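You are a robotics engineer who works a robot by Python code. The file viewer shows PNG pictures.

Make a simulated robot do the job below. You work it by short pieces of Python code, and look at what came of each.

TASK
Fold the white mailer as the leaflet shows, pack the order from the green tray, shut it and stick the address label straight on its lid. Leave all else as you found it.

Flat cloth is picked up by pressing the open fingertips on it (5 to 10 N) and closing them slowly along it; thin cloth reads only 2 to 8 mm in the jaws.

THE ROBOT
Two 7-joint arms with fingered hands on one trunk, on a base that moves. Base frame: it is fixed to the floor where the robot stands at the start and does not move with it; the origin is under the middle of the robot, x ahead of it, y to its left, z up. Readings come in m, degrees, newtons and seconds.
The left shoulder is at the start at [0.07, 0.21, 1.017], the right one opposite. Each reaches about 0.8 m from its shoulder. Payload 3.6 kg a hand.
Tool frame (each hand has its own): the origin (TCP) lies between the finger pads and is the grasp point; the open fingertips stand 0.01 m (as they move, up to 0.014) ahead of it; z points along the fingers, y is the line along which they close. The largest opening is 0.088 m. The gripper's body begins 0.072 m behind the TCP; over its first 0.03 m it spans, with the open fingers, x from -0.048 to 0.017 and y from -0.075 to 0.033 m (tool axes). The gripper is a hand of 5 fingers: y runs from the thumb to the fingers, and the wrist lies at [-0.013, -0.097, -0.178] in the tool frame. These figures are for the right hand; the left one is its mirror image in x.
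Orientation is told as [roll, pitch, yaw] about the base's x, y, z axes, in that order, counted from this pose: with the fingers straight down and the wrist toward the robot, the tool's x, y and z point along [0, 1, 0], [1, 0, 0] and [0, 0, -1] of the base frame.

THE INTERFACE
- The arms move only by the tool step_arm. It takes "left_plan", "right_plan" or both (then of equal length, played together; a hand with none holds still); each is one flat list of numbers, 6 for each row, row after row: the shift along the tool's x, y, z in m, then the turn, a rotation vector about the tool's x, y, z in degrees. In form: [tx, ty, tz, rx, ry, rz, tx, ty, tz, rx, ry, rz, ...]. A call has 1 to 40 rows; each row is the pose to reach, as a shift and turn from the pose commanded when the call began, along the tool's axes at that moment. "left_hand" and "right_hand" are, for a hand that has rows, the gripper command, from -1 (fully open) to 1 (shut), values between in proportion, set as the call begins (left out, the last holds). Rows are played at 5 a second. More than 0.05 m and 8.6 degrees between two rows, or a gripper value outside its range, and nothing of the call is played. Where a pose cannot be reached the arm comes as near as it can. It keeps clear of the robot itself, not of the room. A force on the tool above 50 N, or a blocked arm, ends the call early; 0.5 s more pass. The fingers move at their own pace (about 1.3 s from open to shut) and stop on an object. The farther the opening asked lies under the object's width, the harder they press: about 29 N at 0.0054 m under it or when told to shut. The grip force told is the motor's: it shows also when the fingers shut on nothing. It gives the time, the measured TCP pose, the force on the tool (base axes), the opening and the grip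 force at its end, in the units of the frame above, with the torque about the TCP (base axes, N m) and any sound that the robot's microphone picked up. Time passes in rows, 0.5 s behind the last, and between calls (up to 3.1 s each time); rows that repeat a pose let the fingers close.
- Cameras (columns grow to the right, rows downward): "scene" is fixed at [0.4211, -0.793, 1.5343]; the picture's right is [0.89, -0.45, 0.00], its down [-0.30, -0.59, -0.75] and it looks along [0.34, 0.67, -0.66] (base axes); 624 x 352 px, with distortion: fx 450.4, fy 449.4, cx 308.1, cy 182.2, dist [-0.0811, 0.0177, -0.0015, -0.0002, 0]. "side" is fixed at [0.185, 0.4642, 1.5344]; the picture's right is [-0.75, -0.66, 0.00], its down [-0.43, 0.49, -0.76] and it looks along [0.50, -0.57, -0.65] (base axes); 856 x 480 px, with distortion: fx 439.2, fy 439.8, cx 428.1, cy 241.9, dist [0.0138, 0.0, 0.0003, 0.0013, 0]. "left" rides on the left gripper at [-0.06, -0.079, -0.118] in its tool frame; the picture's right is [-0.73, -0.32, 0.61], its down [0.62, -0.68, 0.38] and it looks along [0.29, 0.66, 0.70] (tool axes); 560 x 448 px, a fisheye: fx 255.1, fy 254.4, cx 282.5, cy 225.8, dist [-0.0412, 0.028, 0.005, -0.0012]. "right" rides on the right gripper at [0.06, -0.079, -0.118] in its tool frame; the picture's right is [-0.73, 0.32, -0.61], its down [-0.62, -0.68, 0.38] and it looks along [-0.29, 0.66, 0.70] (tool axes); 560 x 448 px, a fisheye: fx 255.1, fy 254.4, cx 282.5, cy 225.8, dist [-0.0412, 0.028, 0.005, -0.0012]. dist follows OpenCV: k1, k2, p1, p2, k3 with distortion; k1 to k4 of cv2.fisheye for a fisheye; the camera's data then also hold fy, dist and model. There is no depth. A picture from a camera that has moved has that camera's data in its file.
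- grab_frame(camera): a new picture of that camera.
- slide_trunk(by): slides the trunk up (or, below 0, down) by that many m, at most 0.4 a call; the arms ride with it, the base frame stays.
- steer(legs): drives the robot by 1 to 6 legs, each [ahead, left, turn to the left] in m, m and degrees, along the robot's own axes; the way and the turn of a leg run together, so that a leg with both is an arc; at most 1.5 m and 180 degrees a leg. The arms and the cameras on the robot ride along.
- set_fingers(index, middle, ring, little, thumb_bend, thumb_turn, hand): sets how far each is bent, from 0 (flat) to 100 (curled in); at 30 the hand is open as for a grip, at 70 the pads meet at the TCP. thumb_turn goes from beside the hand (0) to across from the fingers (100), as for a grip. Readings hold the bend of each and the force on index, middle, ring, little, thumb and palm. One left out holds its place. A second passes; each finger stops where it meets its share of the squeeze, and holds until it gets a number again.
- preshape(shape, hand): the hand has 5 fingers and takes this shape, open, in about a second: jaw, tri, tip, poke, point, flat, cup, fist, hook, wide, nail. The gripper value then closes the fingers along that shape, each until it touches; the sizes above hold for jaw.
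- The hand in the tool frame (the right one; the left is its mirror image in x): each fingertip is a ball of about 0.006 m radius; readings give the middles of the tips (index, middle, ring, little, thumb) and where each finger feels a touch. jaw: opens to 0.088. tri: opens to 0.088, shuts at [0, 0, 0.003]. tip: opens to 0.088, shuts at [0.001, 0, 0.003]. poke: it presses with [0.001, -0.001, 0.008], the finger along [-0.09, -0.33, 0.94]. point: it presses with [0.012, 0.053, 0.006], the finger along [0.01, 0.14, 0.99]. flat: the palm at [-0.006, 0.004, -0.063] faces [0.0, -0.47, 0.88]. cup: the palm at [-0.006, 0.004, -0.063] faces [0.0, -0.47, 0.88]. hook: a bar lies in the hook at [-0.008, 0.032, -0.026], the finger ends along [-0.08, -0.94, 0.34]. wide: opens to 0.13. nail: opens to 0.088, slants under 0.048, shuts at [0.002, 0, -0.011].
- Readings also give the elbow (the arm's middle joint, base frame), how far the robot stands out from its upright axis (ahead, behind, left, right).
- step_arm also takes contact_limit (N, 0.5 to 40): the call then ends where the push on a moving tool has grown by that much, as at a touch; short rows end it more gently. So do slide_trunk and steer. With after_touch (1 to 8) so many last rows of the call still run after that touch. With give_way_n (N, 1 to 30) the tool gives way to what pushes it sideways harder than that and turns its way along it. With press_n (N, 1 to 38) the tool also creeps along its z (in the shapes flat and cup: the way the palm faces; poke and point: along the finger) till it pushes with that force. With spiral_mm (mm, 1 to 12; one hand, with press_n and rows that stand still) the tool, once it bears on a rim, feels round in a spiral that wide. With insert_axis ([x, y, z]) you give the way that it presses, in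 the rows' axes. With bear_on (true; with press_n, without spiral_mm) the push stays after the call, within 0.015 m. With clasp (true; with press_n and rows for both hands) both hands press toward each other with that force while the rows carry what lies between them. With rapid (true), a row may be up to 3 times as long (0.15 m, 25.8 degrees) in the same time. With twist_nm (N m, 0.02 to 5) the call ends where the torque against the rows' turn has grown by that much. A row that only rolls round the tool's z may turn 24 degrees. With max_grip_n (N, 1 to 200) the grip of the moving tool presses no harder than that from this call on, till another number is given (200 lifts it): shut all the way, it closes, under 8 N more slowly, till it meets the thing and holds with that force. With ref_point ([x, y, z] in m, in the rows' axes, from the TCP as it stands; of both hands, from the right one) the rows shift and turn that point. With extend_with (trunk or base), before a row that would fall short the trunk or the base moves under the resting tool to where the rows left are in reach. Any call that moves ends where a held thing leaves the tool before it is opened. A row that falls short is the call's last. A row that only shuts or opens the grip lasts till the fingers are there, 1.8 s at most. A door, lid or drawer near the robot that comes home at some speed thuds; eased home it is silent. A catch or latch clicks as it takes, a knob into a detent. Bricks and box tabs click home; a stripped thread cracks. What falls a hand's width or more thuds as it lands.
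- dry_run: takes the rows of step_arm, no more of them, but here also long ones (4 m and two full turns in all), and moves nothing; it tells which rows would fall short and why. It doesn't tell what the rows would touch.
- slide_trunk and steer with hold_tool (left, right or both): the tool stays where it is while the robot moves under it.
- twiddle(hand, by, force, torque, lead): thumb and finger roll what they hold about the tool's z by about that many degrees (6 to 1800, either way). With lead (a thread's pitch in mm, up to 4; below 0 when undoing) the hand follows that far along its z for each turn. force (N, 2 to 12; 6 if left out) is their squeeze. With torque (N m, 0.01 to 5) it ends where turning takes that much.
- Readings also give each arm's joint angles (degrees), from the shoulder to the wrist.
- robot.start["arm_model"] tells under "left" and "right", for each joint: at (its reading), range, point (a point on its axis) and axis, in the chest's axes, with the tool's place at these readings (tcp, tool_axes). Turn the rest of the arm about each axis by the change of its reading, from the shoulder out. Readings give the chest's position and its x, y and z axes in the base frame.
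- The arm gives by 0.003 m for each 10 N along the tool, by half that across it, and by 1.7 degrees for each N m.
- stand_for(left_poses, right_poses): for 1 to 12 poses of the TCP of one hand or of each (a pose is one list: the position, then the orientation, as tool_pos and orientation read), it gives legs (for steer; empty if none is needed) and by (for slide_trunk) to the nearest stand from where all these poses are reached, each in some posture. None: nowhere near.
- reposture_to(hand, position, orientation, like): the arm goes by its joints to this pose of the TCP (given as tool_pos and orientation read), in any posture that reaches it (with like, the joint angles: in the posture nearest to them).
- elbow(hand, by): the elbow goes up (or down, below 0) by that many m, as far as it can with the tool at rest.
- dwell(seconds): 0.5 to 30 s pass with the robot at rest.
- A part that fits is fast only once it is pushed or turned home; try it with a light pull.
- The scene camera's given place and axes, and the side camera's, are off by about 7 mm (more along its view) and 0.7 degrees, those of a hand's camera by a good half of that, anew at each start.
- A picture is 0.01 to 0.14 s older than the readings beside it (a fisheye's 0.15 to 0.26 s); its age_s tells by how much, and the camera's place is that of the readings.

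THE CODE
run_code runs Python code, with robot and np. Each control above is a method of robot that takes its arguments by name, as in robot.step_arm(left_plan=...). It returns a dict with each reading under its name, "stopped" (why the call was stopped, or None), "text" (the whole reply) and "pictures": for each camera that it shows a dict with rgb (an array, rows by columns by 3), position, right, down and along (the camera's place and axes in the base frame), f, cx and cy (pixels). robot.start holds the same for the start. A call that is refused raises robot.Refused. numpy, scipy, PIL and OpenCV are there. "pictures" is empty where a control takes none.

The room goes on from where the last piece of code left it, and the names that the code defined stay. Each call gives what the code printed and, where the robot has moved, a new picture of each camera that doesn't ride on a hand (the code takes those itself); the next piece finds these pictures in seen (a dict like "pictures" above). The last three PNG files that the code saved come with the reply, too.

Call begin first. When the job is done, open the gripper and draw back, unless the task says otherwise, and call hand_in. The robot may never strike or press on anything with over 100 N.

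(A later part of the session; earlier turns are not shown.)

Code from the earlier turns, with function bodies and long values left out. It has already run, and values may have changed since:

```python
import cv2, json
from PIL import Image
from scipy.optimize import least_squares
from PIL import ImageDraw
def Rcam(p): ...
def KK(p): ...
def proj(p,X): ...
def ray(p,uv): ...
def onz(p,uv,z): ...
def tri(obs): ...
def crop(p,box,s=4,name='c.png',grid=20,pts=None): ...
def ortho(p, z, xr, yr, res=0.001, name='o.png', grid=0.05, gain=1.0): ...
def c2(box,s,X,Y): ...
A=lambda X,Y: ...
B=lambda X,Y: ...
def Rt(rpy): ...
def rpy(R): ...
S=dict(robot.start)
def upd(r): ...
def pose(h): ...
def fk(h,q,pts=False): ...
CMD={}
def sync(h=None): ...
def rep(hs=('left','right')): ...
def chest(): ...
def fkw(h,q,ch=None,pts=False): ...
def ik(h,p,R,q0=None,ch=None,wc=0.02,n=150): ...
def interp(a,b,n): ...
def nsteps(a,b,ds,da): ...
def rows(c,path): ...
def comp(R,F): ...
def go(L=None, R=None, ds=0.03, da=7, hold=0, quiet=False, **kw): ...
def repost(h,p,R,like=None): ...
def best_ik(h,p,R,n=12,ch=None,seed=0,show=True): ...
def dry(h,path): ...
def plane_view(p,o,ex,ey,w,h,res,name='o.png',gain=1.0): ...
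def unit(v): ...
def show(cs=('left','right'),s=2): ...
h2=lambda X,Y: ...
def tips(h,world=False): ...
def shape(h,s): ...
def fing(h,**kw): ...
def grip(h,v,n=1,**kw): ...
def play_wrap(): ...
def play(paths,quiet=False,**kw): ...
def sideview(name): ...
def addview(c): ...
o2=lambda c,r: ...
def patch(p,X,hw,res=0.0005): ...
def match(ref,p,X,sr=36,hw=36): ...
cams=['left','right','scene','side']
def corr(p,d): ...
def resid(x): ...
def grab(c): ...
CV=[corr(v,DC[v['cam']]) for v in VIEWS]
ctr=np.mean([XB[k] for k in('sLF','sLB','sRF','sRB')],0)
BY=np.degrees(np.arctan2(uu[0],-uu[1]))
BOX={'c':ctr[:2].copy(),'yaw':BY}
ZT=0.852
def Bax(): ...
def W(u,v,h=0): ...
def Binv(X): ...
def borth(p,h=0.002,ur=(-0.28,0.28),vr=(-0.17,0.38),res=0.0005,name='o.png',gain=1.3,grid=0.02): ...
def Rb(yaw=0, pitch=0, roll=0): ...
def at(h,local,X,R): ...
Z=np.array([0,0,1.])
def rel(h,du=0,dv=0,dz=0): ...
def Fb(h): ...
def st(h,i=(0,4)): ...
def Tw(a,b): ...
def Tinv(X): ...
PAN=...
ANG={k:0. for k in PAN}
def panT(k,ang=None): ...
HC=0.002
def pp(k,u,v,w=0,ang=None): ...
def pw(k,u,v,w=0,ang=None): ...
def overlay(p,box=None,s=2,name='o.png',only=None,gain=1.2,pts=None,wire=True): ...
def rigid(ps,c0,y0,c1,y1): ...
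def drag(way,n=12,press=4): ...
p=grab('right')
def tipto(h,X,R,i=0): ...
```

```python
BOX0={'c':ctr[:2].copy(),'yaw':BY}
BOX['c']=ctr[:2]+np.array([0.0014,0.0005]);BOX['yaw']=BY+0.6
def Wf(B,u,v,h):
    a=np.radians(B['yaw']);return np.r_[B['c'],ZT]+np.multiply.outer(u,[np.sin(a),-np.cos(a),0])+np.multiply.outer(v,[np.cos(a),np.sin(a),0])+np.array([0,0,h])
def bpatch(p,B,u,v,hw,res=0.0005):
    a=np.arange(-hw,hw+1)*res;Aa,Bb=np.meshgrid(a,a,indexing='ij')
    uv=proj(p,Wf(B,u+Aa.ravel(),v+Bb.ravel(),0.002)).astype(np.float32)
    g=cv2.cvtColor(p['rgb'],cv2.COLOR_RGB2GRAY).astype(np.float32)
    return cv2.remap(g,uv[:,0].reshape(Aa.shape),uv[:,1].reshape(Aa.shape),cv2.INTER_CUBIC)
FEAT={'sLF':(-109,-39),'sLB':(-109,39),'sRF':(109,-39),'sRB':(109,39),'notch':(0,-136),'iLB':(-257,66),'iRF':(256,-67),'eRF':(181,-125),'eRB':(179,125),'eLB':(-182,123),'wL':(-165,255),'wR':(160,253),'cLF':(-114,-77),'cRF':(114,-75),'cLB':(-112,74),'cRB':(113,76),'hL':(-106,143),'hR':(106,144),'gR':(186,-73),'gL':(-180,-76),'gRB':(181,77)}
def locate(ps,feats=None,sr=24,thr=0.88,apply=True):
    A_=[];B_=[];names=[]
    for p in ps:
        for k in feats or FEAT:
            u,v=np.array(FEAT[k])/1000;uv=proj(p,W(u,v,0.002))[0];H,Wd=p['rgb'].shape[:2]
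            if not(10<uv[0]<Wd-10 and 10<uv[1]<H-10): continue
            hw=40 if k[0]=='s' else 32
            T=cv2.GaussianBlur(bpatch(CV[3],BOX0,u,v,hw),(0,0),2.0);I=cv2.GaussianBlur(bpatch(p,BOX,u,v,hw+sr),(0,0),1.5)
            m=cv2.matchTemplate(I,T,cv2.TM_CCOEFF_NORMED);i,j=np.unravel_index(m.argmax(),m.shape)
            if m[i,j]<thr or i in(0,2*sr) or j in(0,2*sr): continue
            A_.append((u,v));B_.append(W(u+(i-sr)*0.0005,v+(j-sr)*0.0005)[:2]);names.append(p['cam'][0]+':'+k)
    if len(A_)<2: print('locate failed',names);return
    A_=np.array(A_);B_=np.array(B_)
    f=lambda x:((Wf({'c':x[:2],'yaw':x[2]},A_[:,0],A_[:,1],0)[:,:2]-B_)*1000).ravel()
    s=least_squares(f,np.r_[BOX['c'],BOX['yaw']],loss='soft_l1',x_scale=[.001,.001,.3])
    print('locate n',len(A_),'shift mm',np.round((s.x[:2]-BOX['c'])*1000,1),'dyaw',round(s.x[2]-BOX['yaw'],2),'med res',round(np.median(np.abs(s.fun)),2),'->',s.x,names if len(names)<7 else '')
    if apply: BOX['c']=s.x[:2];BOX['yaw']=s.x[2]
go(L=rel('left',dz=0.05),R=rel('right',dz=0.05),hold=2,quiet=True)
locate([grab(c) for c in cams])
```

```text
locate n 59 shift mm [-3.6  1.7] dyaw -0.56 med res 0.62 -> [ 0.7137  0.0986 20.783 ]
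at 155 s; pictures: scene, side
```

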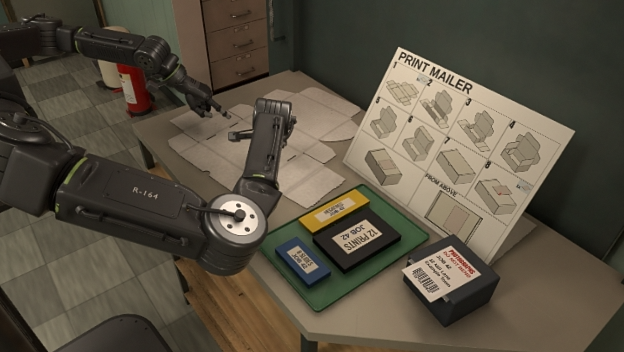

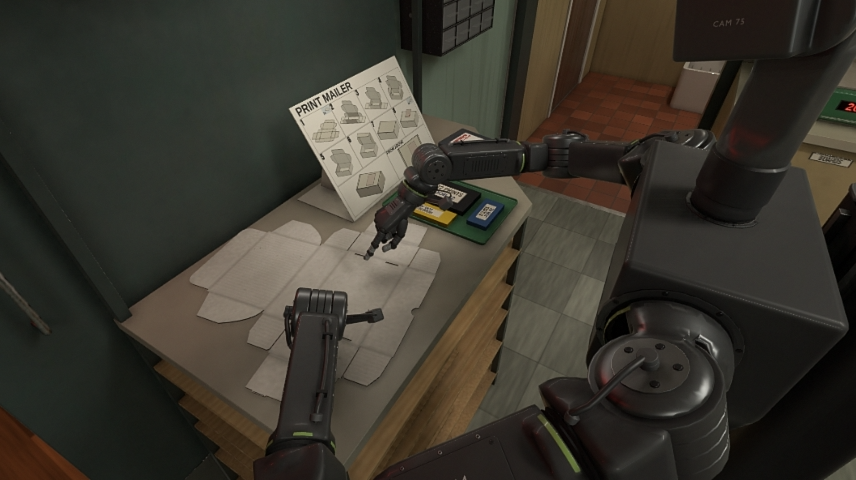

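```python
def touch(h,dz=-0.03,lim=1.5,ds=0.003):
    r=go(**{h[0].upper():rel(h,dz=dz)},ds=ds,contact_limit=lim,quiet=True);return r
_play=play
def play(paths,quiet=False,**kw):
    n=len(next(iter(paths.values())));r=None
    for i in range(0,n,40):
        a={h+'_plan':rows(CMD[h],pt[i:i+40]) for h,pt in paths.items()}
        r=upd(robot.step_arm(**a,**kw))
        for h,pt in paths.items():
            tgt=pt[i:i+40][-1];m=pose(h);F=np.array(S[h+'_ft_force'])
            if r['stopped'] or 'press_n' in kw or 'give_way_n' in kw or np.linalg.norm(m[0]-tgt[0])>0.008+0.0004*np.linalg.norm(F): CMD[h]=m if np.linalg.norm(F)<1.5 else (m[0]-comp(m[1],F),m[1])
            else: CMD[h]=tgt
        ex=[l for l in r['text'].split('\n') if not l.startswith(('left_','right_','t:','trunk travel','robot x','stands out','chest ')) and 'joints allow' not in l and 'as much as was asked' not in l]
        if ex: print('>>',' | '.join(ex))
        if r['stopped']:
            print('(touch '+r['stopped'][:18]+')' if 'as much as was asked' in r['stopped'] else 'STOPPED '+r['stopped']);break
    if not quiet: rep(list(paths.keys()))
    return r
def hold(h,u,v,R,N=12,above=0.03):
    k=h[0].upper()
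    go(**{k:(W(u,v,above),R)},quiet=True);touch(h,-above)
    play({h:[CMD[h]]*7},press_n=N,bear_on=True,quiet=True);st(h,[0])
go(R=(W(0.08,-0.14,0.06),Rb(20)),quiet=True)
shape('left','poke');shape('right','nail');grip('right',0.0,2);fing('right',index=95);upd(robot.dwell(seconds=1));print(tips('right'))
hold('left',0.04,0.03,Rb(-65),14,above=0.04)
TH=tips('right')[4].copy();Rr=Rb(15,0)
go(R=at('right',TH,W(0.045,-0.157,0.025),Rr));touch('right',-0.025);st('right',[4])
go(R=rel('right',dz=-0.0015),hold=2,quiet=True);st('right',[4]);st('left',[0])
```

```text
[[ 0.0042 -0.0098 -0.0409]
 [-0.0068 -0.0039 -0.039 ]
 [-0.0208 -0.0056 -0.0476]
 [-0.0296 -0.0066 -0.0508]
 [ 0.0006 -0.0277 -0.011 ]]
(touch stopped in row 12 )
l tips [[40.9, 29.8, 7.4]] F [ 2.3  0.4 14.8] ff [14.8, 0.0, 0.1, 0.0, 0.0, 0.1] bend [71.0, 93.0, 95.0, 96.0, 100.0, 100.0]
R p [0.6064 0.0192 0.8659] o [-0.4, 0.2, 35.7] F [0.8, -0.2, 0.5] w 0.0199 g 0.0 ff [0.1, 0.0, 0.0, 0.0, 0.0, 0.1] q [46, 40, -70, 122, 27, -76, 55]
(touch stopped in row 9 ()
r tips [[45.3, -154.8, 4.6]] F [-0.7  0.5  1.5] ff [0.0, 0.0, 0.1, 0.0, 1.1, 0.0] bend [95.0, 93.0, 95.0, 96.0, 38.0, 100.0]
r tips [[44.5, -157.4, 4.7]] F [ 0.  -1.1  2.2] ff [0.0, 0.0, 0.1, 0.0, 3.2, 0.0] bend [95.0, 93.0, 95.0, 96.0, 38.0, 100.0]
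l tips [[29.5, 23.7, 8.1]] F [ 1.5  0.7 14.2] ff [14.0, 0.0, 0.0, 0.0, 0.0, 0.1] bend [76.0, 93.0, 95.0, 96.0, 100.0, 100.0]
at 177 s; pictures: scene, side
```

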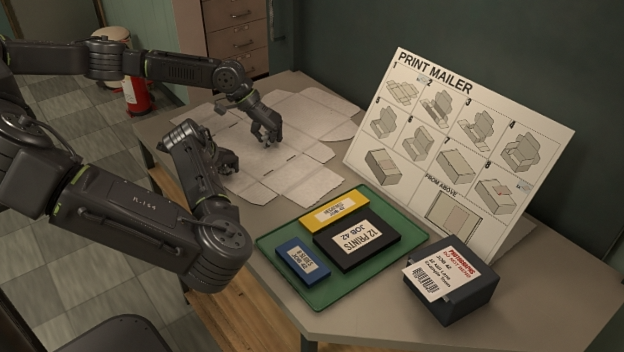

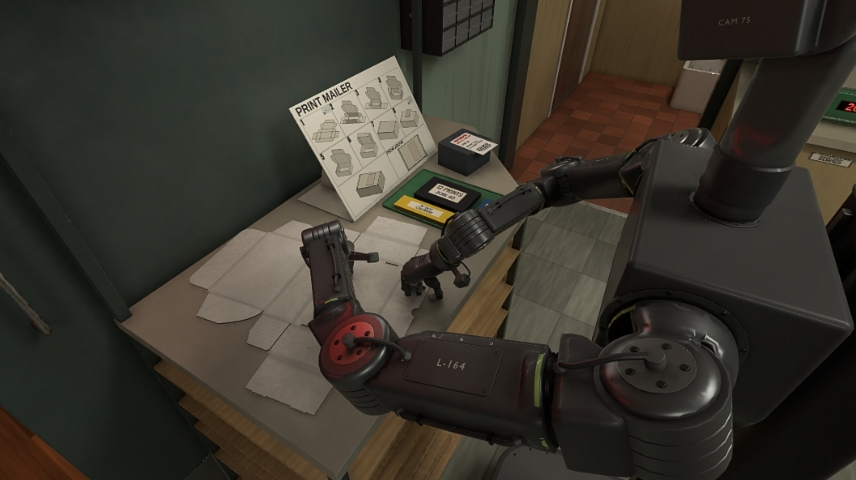

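```python
r=go(R=rel('right',dv=0.02),ds=0.002,contact_limit=5,quiet=True);st('right',[4])
c0=CMD['right'];U,V=Bax();L=0.069
path=[]
for a,cp in [(0,0.002),(3,.0025),(7,.003),(12,.003),(18,.003),(25,.003),(32,.003),(39,.003),(45,.003)]:
    t=np.radians(a);path.append((c0[0]+V*(L-(L-cp)*np.cos(t))+Z*((L-cp)*np.sin(t)),c0[1]))
play({'right':path},quiet=True);st('right',[4]);st('left',[0])
P=show()
```

```text
(touch stopped in row 8 ()
r tips [[43.0, -147.5, 6.5]] F [ 0.6 -3.7  3.6] ff [0.0, 0.1, 0.0, 0.1, 9.4, 0.0] bend [95.0, 93.0, 95.0, 96.0, 38.0, 100.0]
r tips [[43.2, -129.0, 49.2]] F [ 0.9 -7.3 -0.5] ff [0.1, 0.1, 0.0, 0.1, 9.0, 0.0] bend [95.0, 93.0, 95.0, 96.0, 38.0, 100.0]
l tips [[28.6, 22.6, 7.3]] F [ 0.2  3.4 15.2] ff [14.9, 0.1, 0.0, 0.0, 0.1, 0.0] bend [75.0, 93.0, 95.0, 96.0, 100.0, 100.0]
at 182 s; pictures: scene, side, left.png, right.png
```

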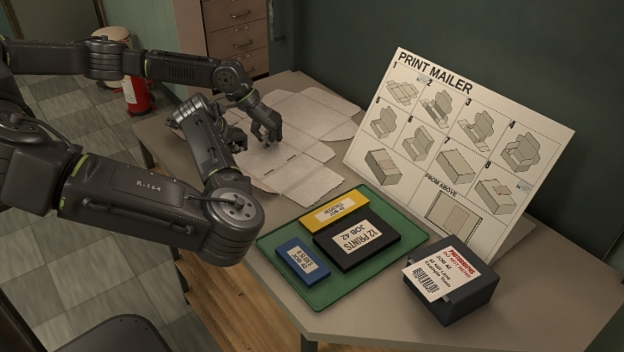

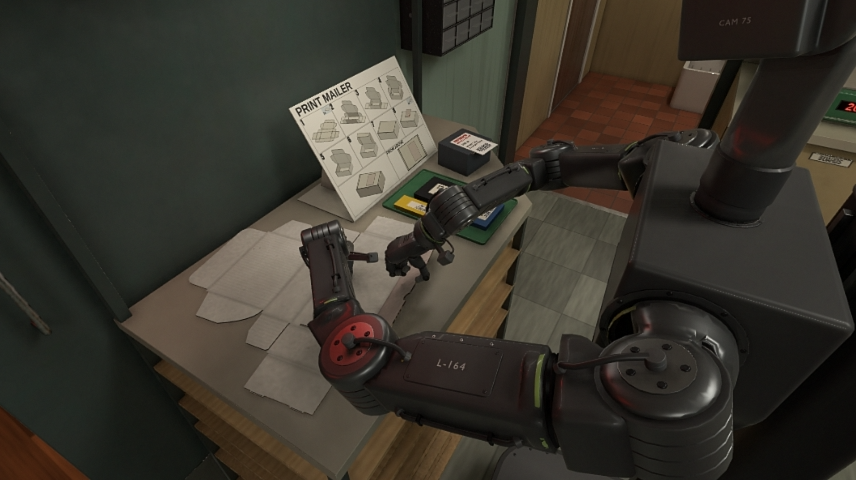

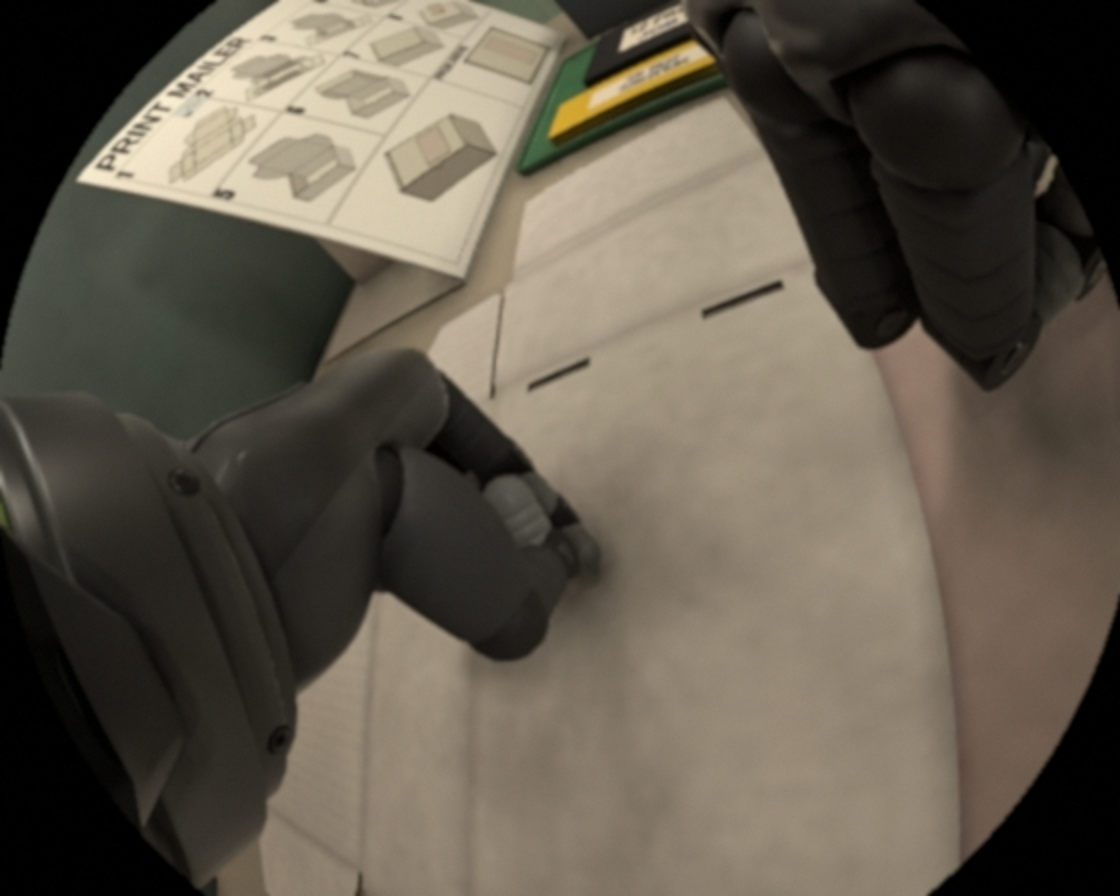

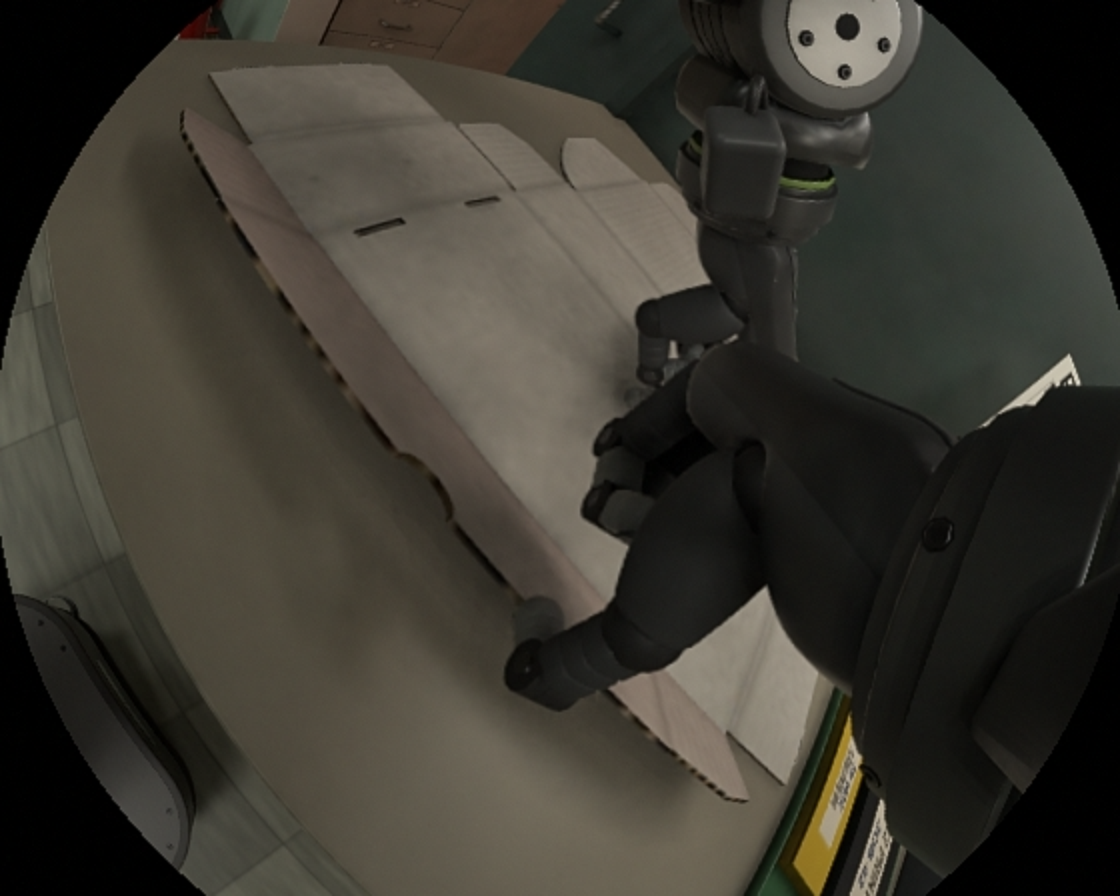

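```python
def arcp(a,cp): t=np.radians(a);return (c0[0]+V*(L-(L-cp)*np.cos(t))+Z*((L-cp)*np.sin(t)),c0[1])
def crease_report(a):
    F=Fb('right');t=np.radians(a);print(a,'tang',round(-F[1]*np.sin(t)-F[2]*np.cos(t),1),'rad',round(-F[1]*np.cos(t)+F[2]*np.sin(t),1),end=' ');st('right',[4])
for a,cp in [(45,.003),(55,.003),(65,.003),(58,.002),(50,.001),(42,0),(34,-0.001),(26,-0.002)]:
    go(R=arcp(a,cp),ds=0.006,hold=2,quiet=True);crease_report(a)
st('left',[0])
P=show(['right'])
```

```text
45 tang 5.3 rad 4.6 r tips [[42.8, -128.7, 49.5]] F [ 1.4 -7.  -0.5] ff [0.0, 0.0, 0.0, 0.0, 8.7, 0.1] bend [95.0, 93.0, 95.0, 96.0, 38.0, 100.0]
55 tang 4.4 rad 4.3 r tips [[41.7, -120.4, 57.1]] F [ 0.5 -6.1  1. ] ff [0.0, 0.0, 0.0, 0.1, 7.6, 0.0] bend [95.0, 93.0, 95.0, 96.0, 38.0, 100.0]
65 tang 4.3 rad 8.2 r tips [[43.7, -110.1, 64.5]] F [-0.9 -7.4  5.6] ff [0.0, 0.0, 0.1, 0.1, 11.4, 0.0] bend [95.0, 93.0, 95.0, 96.0, 38.0, 100.0]
58 tang 2.5 rad 3.9 r tips [[45.0, -115.4, 59.0]] F [-1.6 -4.2  2. ] ff [0.1, 0.1, 0.1, 0.0, 7.2, 0.1] bend [95.0, 93.0, 95.0, 96.0, 38.0, 100.0]
50 tang 1.4 rad 2.4 r tips [[43.1, -123.1, 54.5]] F [-1.6 -2.6  0.9] ff [0.0, 0.0, 0.0, 0.0, 4.2, 0.1] bend [95.0, 93.0, 95.0, 96.0, 38.0, 100.0]
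42 tang 1.3 rad 0.2 r tips [[44.0, -128.4, 49.4]] F [-1.  -1.  -0.8] ff [0.0, 0.1, 0.1, 0.0, 1.4, 0.0] bend [95.0, 93.0, 95.0, 96.0, 38.0, 100.0]
34 tang -0.3 rad 0.3 r tips [[43.9, -135.4, 42.4]] F [ 0.4 -0.1  0.4] ff [0.0, 0.1, 0.1, 0.0, 0.0, 0.0] bend [95.0, 93.0, 95.0, 96.0, 38.0, 100.0]
26 tang -0.1 rad 0.5 r tips [[43.5, -140.7, 33.3]] F [-0.4 -0.4  0.3] ff [0.0, 0.0, 0.0, 0.1, 0.0, 0.0] bend [95.0, 93.0, 95.0, 96.0, 38.0, 100.0]
l tips [[29.9, 23.9, 8.3]] F [ 0.4  1.6 13.8] ff [15.0, 0.0, 0.1, 0.1, 0.1, 0.0] bend [76.0, 93.0, 95.0, 96.0, 100.0, 100.0]
at 191 s; pictures: scene, side, right.png
```

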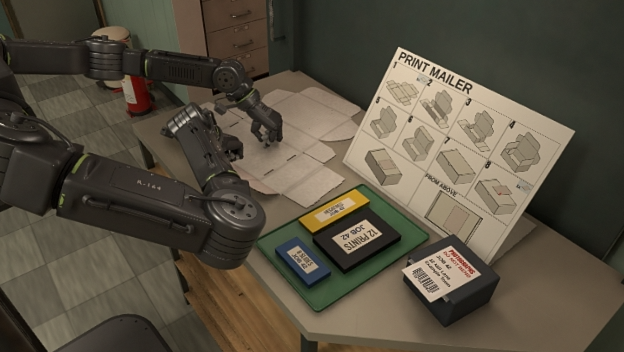

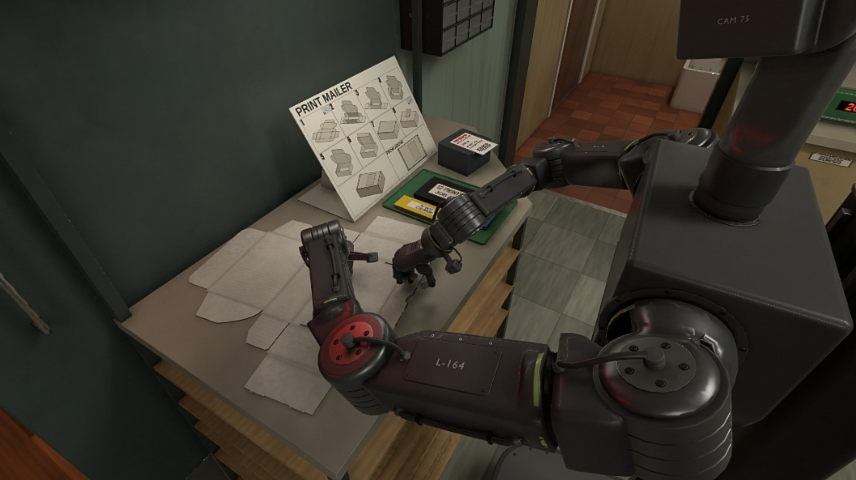

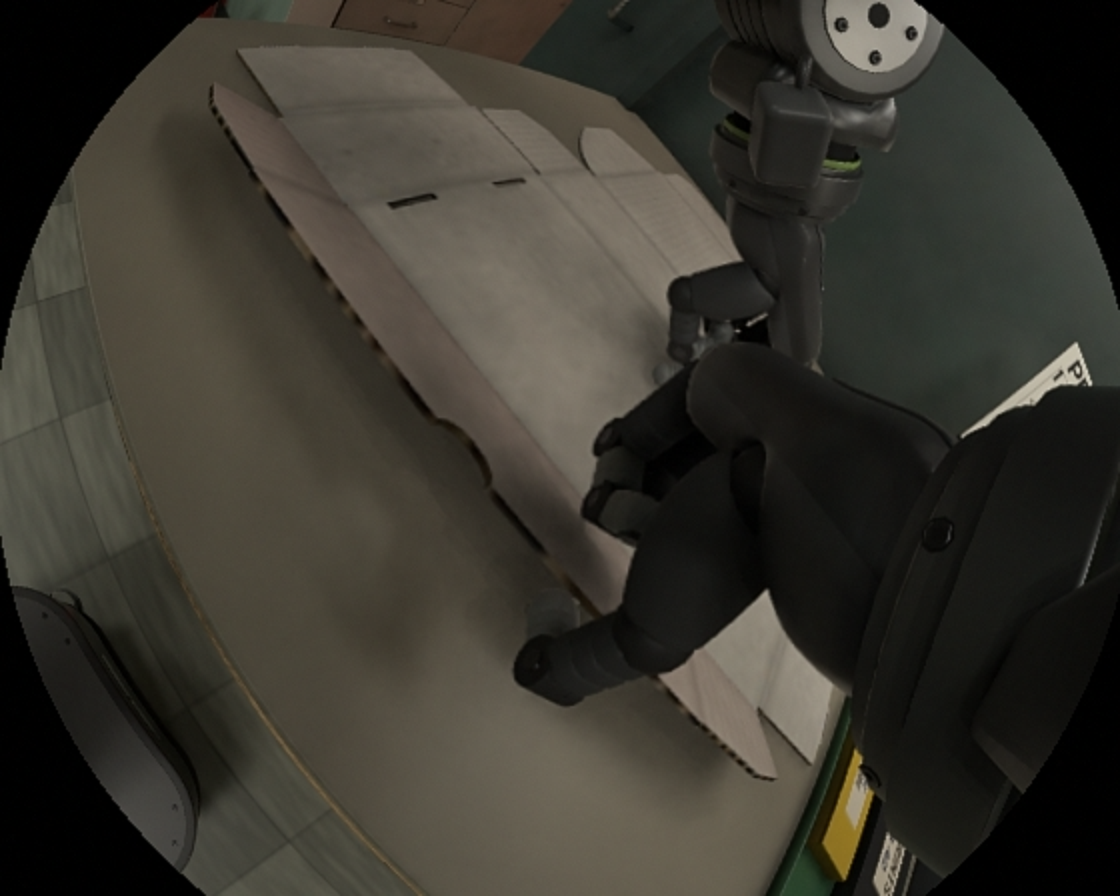

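```python
MCP=np.array([[0.008,0.024,-0.066],[-0.008,0.026,-0.066],[-0.023,0.024,-0.068],[-0.037,0.019,-0.074]]);FL=np.array([[.038,.021,.015],[.041,.023,.015],[.038,.022,.015],[.031,.018,.014]])
def hand_caps(h,T=None):
    T=np.array(tips(h) if T is None else T,float).copy();sg=1 if h=='right' else -1;T[:,0]*=sg;C=[]
    for i in range(4):
        d=T[i]-MCP[i];dist=np.hypot(d[1],d[2]);l=FL[i];best=None
        a=np.radians(np.linspace(0,105,106));x=l[0]+l[1]*np.cos(a)+l[2]*np.cos(1.75*a);y=l[1]*np.sin(a)+l[2]*np.sin(1.75*a)
        k=np.argmin(np.abs(np.hypot(x,y)-dist));b=np.arctan2(d[2],d[1])-np.arctan2(y[k],x[k])
        p1=MCP[i]+[d[0]*.5,l[0]*np.cos(b),l[0]*np.sin(b)];p2=p1+[d[0]*.3,l[1]*np.cos(b+a[k]),l[1]*np.sin(b+a[k])]
        n='imrl'[i];C+=[(n+'1',MCP[i],p1,.0075),(n+'2',p1,p2,.0068),(n+'3',p2,T[i],.0063)]
        C.append(('palm',np.array([-0.013+(MCP[i][0]+0.013)*.6,-0.035,-0.098]),MCP[i]+[0,-.004,-.003],.0135))
    cm=np.array([0.003,-0.024,-0.080]);d=T[4]-cm;dist=np.linalg.norm(d);e=d/dist;n=unit(np.array([0,-1.,0.3])-e*(e@np.array([0,-1.,0.3])))
    l=[.038,.028,.017];a=np.radians(np.linspace(0,100,101));x=l[0]+l[1]*np.cos(.25*a)+l[2]*np.cos(1.25*a);y=l[1]*np.sin(.25*a)+l[2]*np.sin(1.25*a)
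    k=np.argmin(np.abs(np.hypot(x,y)-dist));b=-np.arctan2(y[k],x[k]);dv=lambda t:e*np.cos(t)-n*np.sin(t)
    p1=cm+l[0]*dv(b);p2=p1+l[1]*dv(b+.25*a[k])
    C+=[('t1',cm,cm*.25+p1*.75,.013),('t2',p1,p2,.0085),('t3',p2,T[4]+0.003*unit(T[4]-p2),.0078)]
    C+=[('neck',np.array([-.013,-.035,-.098]),np.array([-.013,-.05,-.116]),.022),('wrist',np.array([-.013,-.075,-.149]),np.array([-.013,-.097,-.178]),.042),('cam',np.array([.064,-.088,-.128]),np.array([.05,-.085,-.135]),.02)]
    m=np.array([sg,1,1.]);return [(n,a*m,b*m,r) for n,a,b,r in C]
def hand_pts(h,ps=None,T=None):
    p,R=ps or pose(h);P=[];Rd=[];N=[]
    for n,a,b,r in hand_caps(h,T):
        k=max(2,int(np.linalg.norm(b-a)/0.004)+1);X=np.linspace(a,b,k);P.append(p+X@R.T);Rd+=[r]*k;N+=[n]*k
    return np.vstack(P),np.array(Rd),N
from matplotlib.path import Path as MPath
```

```text
Traceback (most recent call last):
  File "code33", line 24, in <module>
    from matplotlib.path import Path as MPath
ModuleNotFoundError: No module named 'matplotlib'
at 191 s; pictures: none, as the robot has not moved
```

```python
def polyd(P,Q):
    # signed 2D distance of points Q to polygon P (neg inside)
    P=np.array(P,float);A=P;B=np.roll(P,-1,0);E=B-A
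    t=np.clip(((Q[:,None]-A)*E).sum(-1)/(E*E).sum(-1),0,1);d=np.linalg.norm(Q[:,None]-A-t[...,None]*E,axis=-1).min(1)
    c=((A[:,1]>Q[:,None,1])!=(B[:,1]>Q[:,None,1]))&(Q[:,None,0]<E[:,0]*(Q[:,None,1]-A[:,1])/(E[:,1]+1e-12)+A[:,0])
    return np.where(c.sum(1)%2==1,-d,d)
def clear(h,ps=None,ang=None,T=None,lim=0.012):
    X,Rd,N=hand_pts(h,ps,T);Xb=Binv(X)-[0,0,HC];out={}
    for k in PAN:
        if k.startswith('slot'):continue
        R,t=panT(k,ang);Q=(Xb-t)@R;d2=np.maximum(polyd(np.array(PAN[k][2])/1000,Q[:,:2]),0);d=np.hypot(d2,np.maximum(np.abs(Q[:,2]+0.0008)-0.0008,0))-Rd
        for n in set(N):
            m=d[[x==n for x in N]].min()
            if m<lim: out[k+'/'+n]=round(m*1000)
    d=X[:,2]-ZT-Rd;i=d.argmin()
    if d[i]<lim: out['table/'+N[i]]=round(d[i]*1000)
    return dict(sorted(out.items(),key=lambda t:t[1]))
def hh(pl=None,pr=None):
    A,ra,na=hand_pts('left',pl);B,rb,nb=hand_pts('right',pr);d=np.linalg.norm(A[:,None]-B[None],axis=-1)-ra[:,None]-rb[None];i,j=np.unravel_index(d.argmin(),d.shape);return round(d[i,j]*1000),na[i],nb[j]
def drawhand(p,h,name,s=2):
    im=Image.fromarray(np.clip(p['rgb']*1.8,0,255).astype(np.uint8)).resize((p['rgb'].shape[1]*s,p['rgb'].shape[0]*s),Image.BICUBIC);d=ImageDraw.Draw(im);X,Rd,N=hand_pts(h);uv=proj(p,X)
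    for x,r,q in list(zip(X,Rd,uv))[::2]:
        rr=r/np.linalg.norm(x-p['position'])*p['f']*s;c=(q+.5)*s;d.ellipse([c[0]-rr,c[1]-rr,c[0]+rr,c[1]+rr],outline=(0,255,0))
    im.save(name)
ANG['front']=35
locate([grab(c) for c in cams],feats=[k for k in FEAT if k not in('notch','eRF','cLF','cRF','gR','gL')])
overlay(grab('right'),name='a.png');drawhand(grab('left'),'right','b.png');drawhand(grab('right'),'left','c.png');print(hh(),clear('right'))
```

```text
locate n 31 shift mm [0.2 1.1] dyaw -0.19 med res 0.92 -> [ 0.7138  0.0997 20.5951] 
(32, 'cam', 'palm') {'front/t3': 4, 'front/i2': 8, 'front/i3': 9, 'front/m3': 10, 'front/m2': 10}
at 191 s; pictures: a.png, b.png, c.png
```

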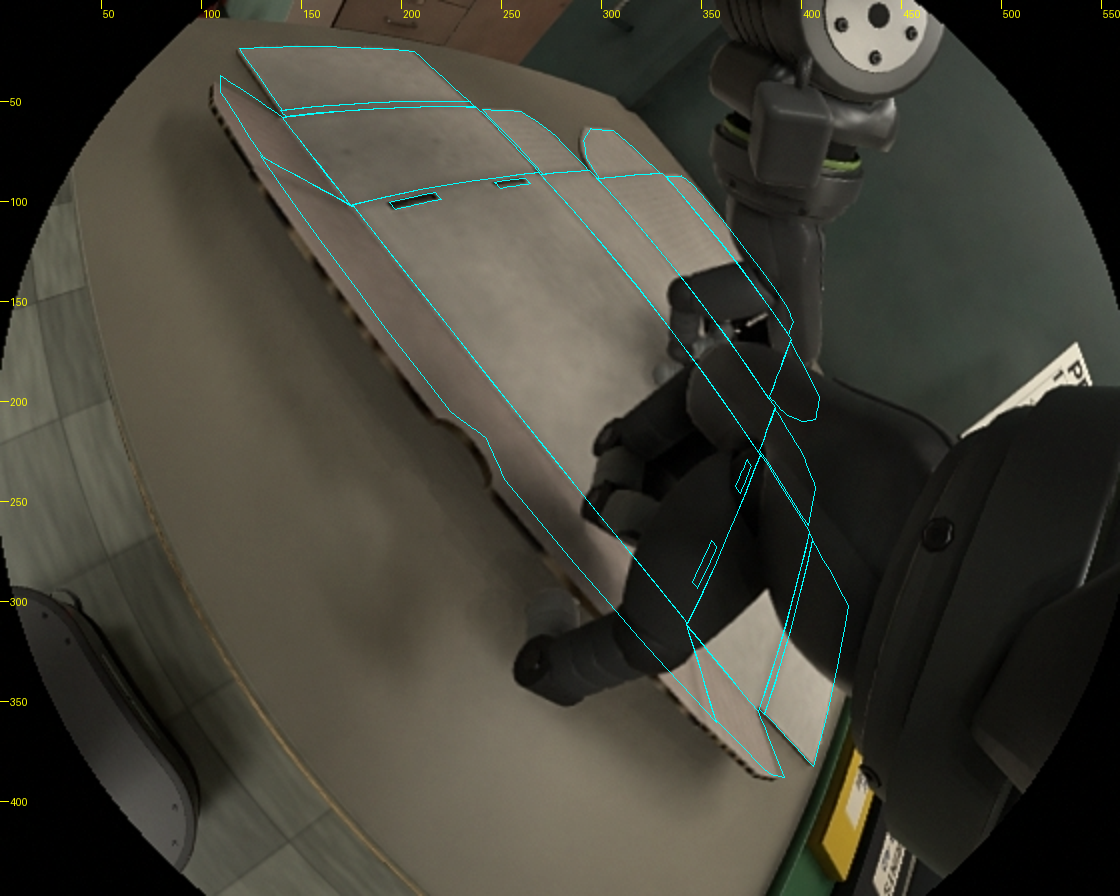

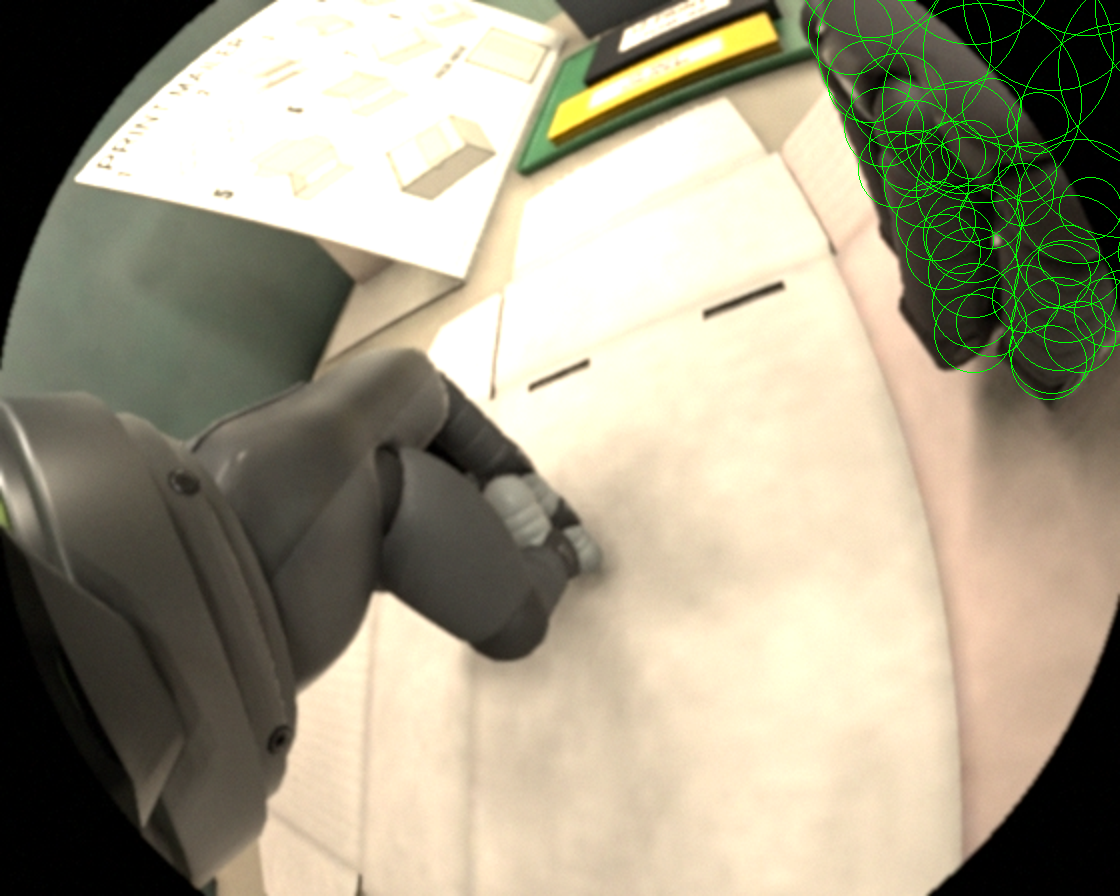

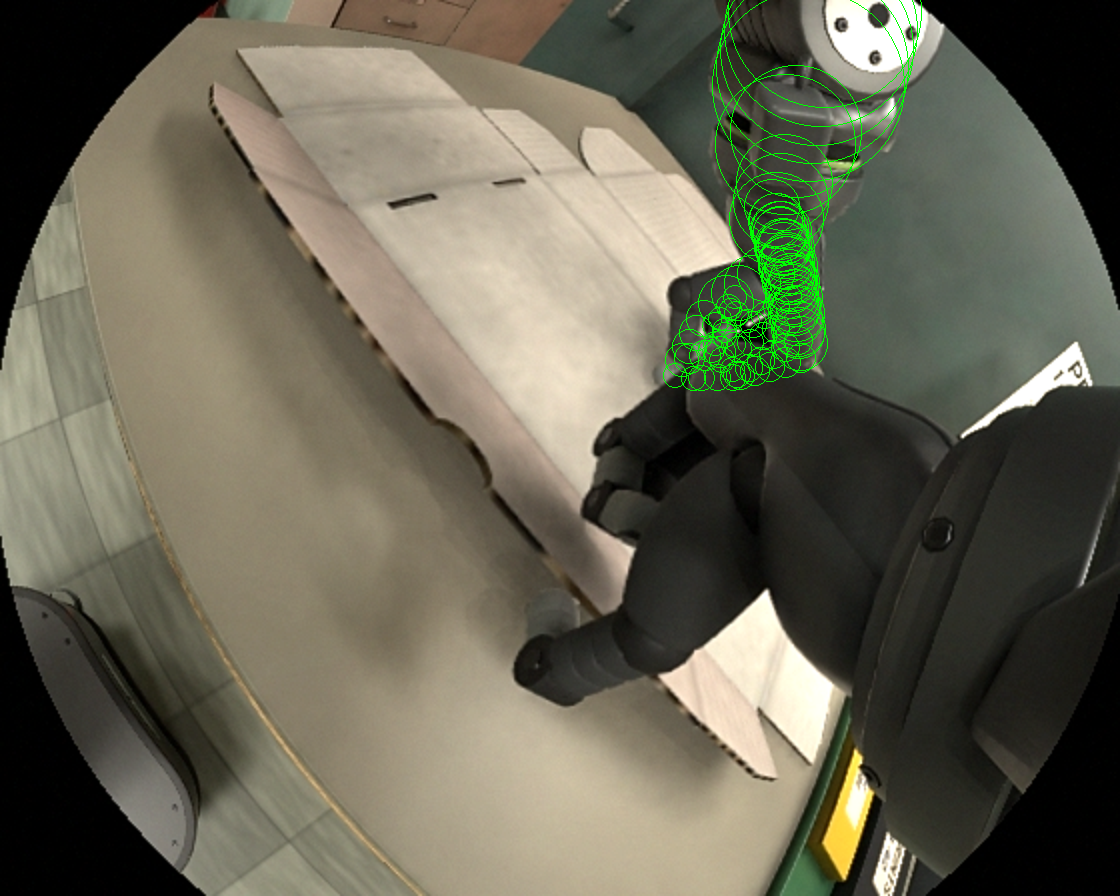

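```python
ANG['front']=32
def thumb_ball(h):
    T=tips(h)[4];c=[x for x in hand_caps(h) if x[0]=='t3'][0];return c[2]
THB=thumb_ball('right');print(THB)
def wallpath(panel,key,uv,off,angles,h,local,Rf):
    out=[]
    for a in angles:
        an=dict(ANG);an[key]=a;out.append((at(h,local,pw(panel,uv[0],uv[1],off,an),Rf(a) if callable(Rf) else Rf),an))
    return out
PL=(W(-0.045,0.03,0.01),Rb(-80))
pth=wallpath('front','front',(70,-131),-9.5,[20,32,50,70,90,105,120,128],'right',THB,Rb(25,18))
for ps,an in pth:
    q,e,a,el=ik('right',*ps);print(an['front'],hh(PL,ps),clear('right',ps,an,lim=0.008),clear('left',PL,an),np.round(q),round(e,4))
```

```text
[ 0.0001 -0.0267 -0.0096]
20 (123, 'palm', 'm1') {'front/t3': 0, 'front/t2': 3, 'table/t3': 5} {'base/i3': 4, 'table/i3': 6} [ 39.  51. -69. 121.  13. -46.  52.] 0.0
32 (118, 'palm', 'm1') {'front/t3': 0, 'front/t2': 6} {'base/i3': 4, 'table/i3': 6} [ 41.  51. -69. 122.  16. -47.  52.] 0.0
50 (108, 'palm', 'm1') {'front/t3': 0} {'base/i3': 4, 'table/i3': 6} [ 45.  51. -70. 121.  19. -48.  51.] 0.0
70 (96, 'palm', 'm1') {'front/t3': 0, 'front/i2': 8} {'base/i3': 4, 'table/i3': 6} [ 49.  50. -70. 119.  23. -48.  49.] 0.0
90 (84, 'palm', 'm1') {'front/t3': 0, 'front/i2': 8} {'base/i3': 4, 'table/i3': 6} [ 51.  48. -70. 116.  26. -48.  47.] 0.0
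105 (75, 'palm', 'i1') {'front/t3': 0} {'base/i3': 4, 'table/i3': 6} [ 52.  46. -70. 113.  28. -46.  45.] 0.0
120 (66, 'palm', 'i1') {'front/t3': 0} {'base/i3': 4, 'table/i3': 6} [ 53.  45. -70. 109.  29. -45.  43.] 0.0
128 (62, 'palm', 'i1') {'front/t3': 0} {'base/i3': 4, 'table/i3': 6} [ 53.  44. -70. 107.  30. -44.  42.] 0.0
at 191 s; pictures: none, as the robot has not moved
```

```python
go(R=rel('right',dv=-0.02,dz=0.005),quiet=True)
sync('left');go(L=rel('left',dz=0.03),quiet=True);shape('left','poke')
hold('left',-0.035,0.02,Rb(-80,18),15,above=0.035)
locate([grab(c) for c in cams],feats=[k for k in FEAT if k not in('notch','eRF','cLF','cRF','gR','gL')])
pth=wallpath('front','front',(70,-131),-9.5,[20,32,42,52,62,72,82,92,102,110,117],'right',THB,Rb(25,18))
p0=pth[0][0];go(R=[(p0[0]-0.022*Bax()[1]+0.005*Z,p0[1]),p0],ds=0.015,quiet=True)
go(R=[x[0] for x in pth[1:8]],ds=0.007,hold=2,quiet=True);st('right',[4]);st('left',[0])
go(R=[x[0] for x in pth[8:]],ds=0.006,hold=3,quiet=True);st('right',[4]);st('left',[0])
ANG['front']=115;overlay(grab('left'),name='a.png',only=['base','front','eFR','eFL'])
go(R=[x[0] for x in pth[9:4:-1]],ds=0.01,hold=2,quiet=True);st('right',[4])
ANG['front']=90;overlay(grab('left'),name='b.png',only=['base','front','eFR','eFL']);overlay(grab('right'),name='c.png',only=['base','front','eFR','eFL'])
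```

```text
(touch stopped in row 9 ()
l tips [[-35.8, 17.0, 6.5]] F [-0.9 -3.8 15.1] ff [14.4, 0.0, 0.0, 0.0, 0.0, 0.0] bend [71.0, 93.0, 95.0, 96.0, 100.0, 100.0]
locate n 31 shift mm [0.5 0.8] dyaw -0.1 med res 0.63 -> [ 0.7144  0.1005 20.4901] 
r tips [[73.1, -82.7, 57.6]] F [ 1.6 -2.6 -2.4] ff [0.0, 0.0, 0.0, 0.0, 3.5, 0.0] bend [95.0, 93.0, 95.0, 96.0, 38.0, 100.0]
l tips [[-34.4, 17.2, 6.9]] F [-1.   1.2 15.3] ff [15.3, 0.1, 0.0, 0.0, 0.0, 0.1] bend [70.0, 93.0, 95.0, 96.0, 100.0, 100.0]
r tips [[72.3, -59.0, 56.0]] F [ 0.4 -4.3  0.4] ff [0.0, 0.0, 0.1, 0.1, 4.1, 0.0] bend [95.0, 93.0, 95.0, 96.0, 38.0, 100.0]
l tips [[-35.4, 17.7, 5.4]] F [ 0.1  1.4 13.9] ff [14.2, 0.1, 0.1, 0.1, 0.0, 0.0] bend [70.0, 93.0, 95.0, 96.0, 100.0, 100.0]
r tips [[71.0, -102.4, 51.7]] F [-0.6  0.1 -0.6] ff [0.1, 0.0, 0.0, 0.0, 0.1, 0.0] bend [95.0, 93.0, 95.0, 96.0, 38.0, 100.0]
at 210 s; pictures: scene, side, a.png, b.png, c.png
```

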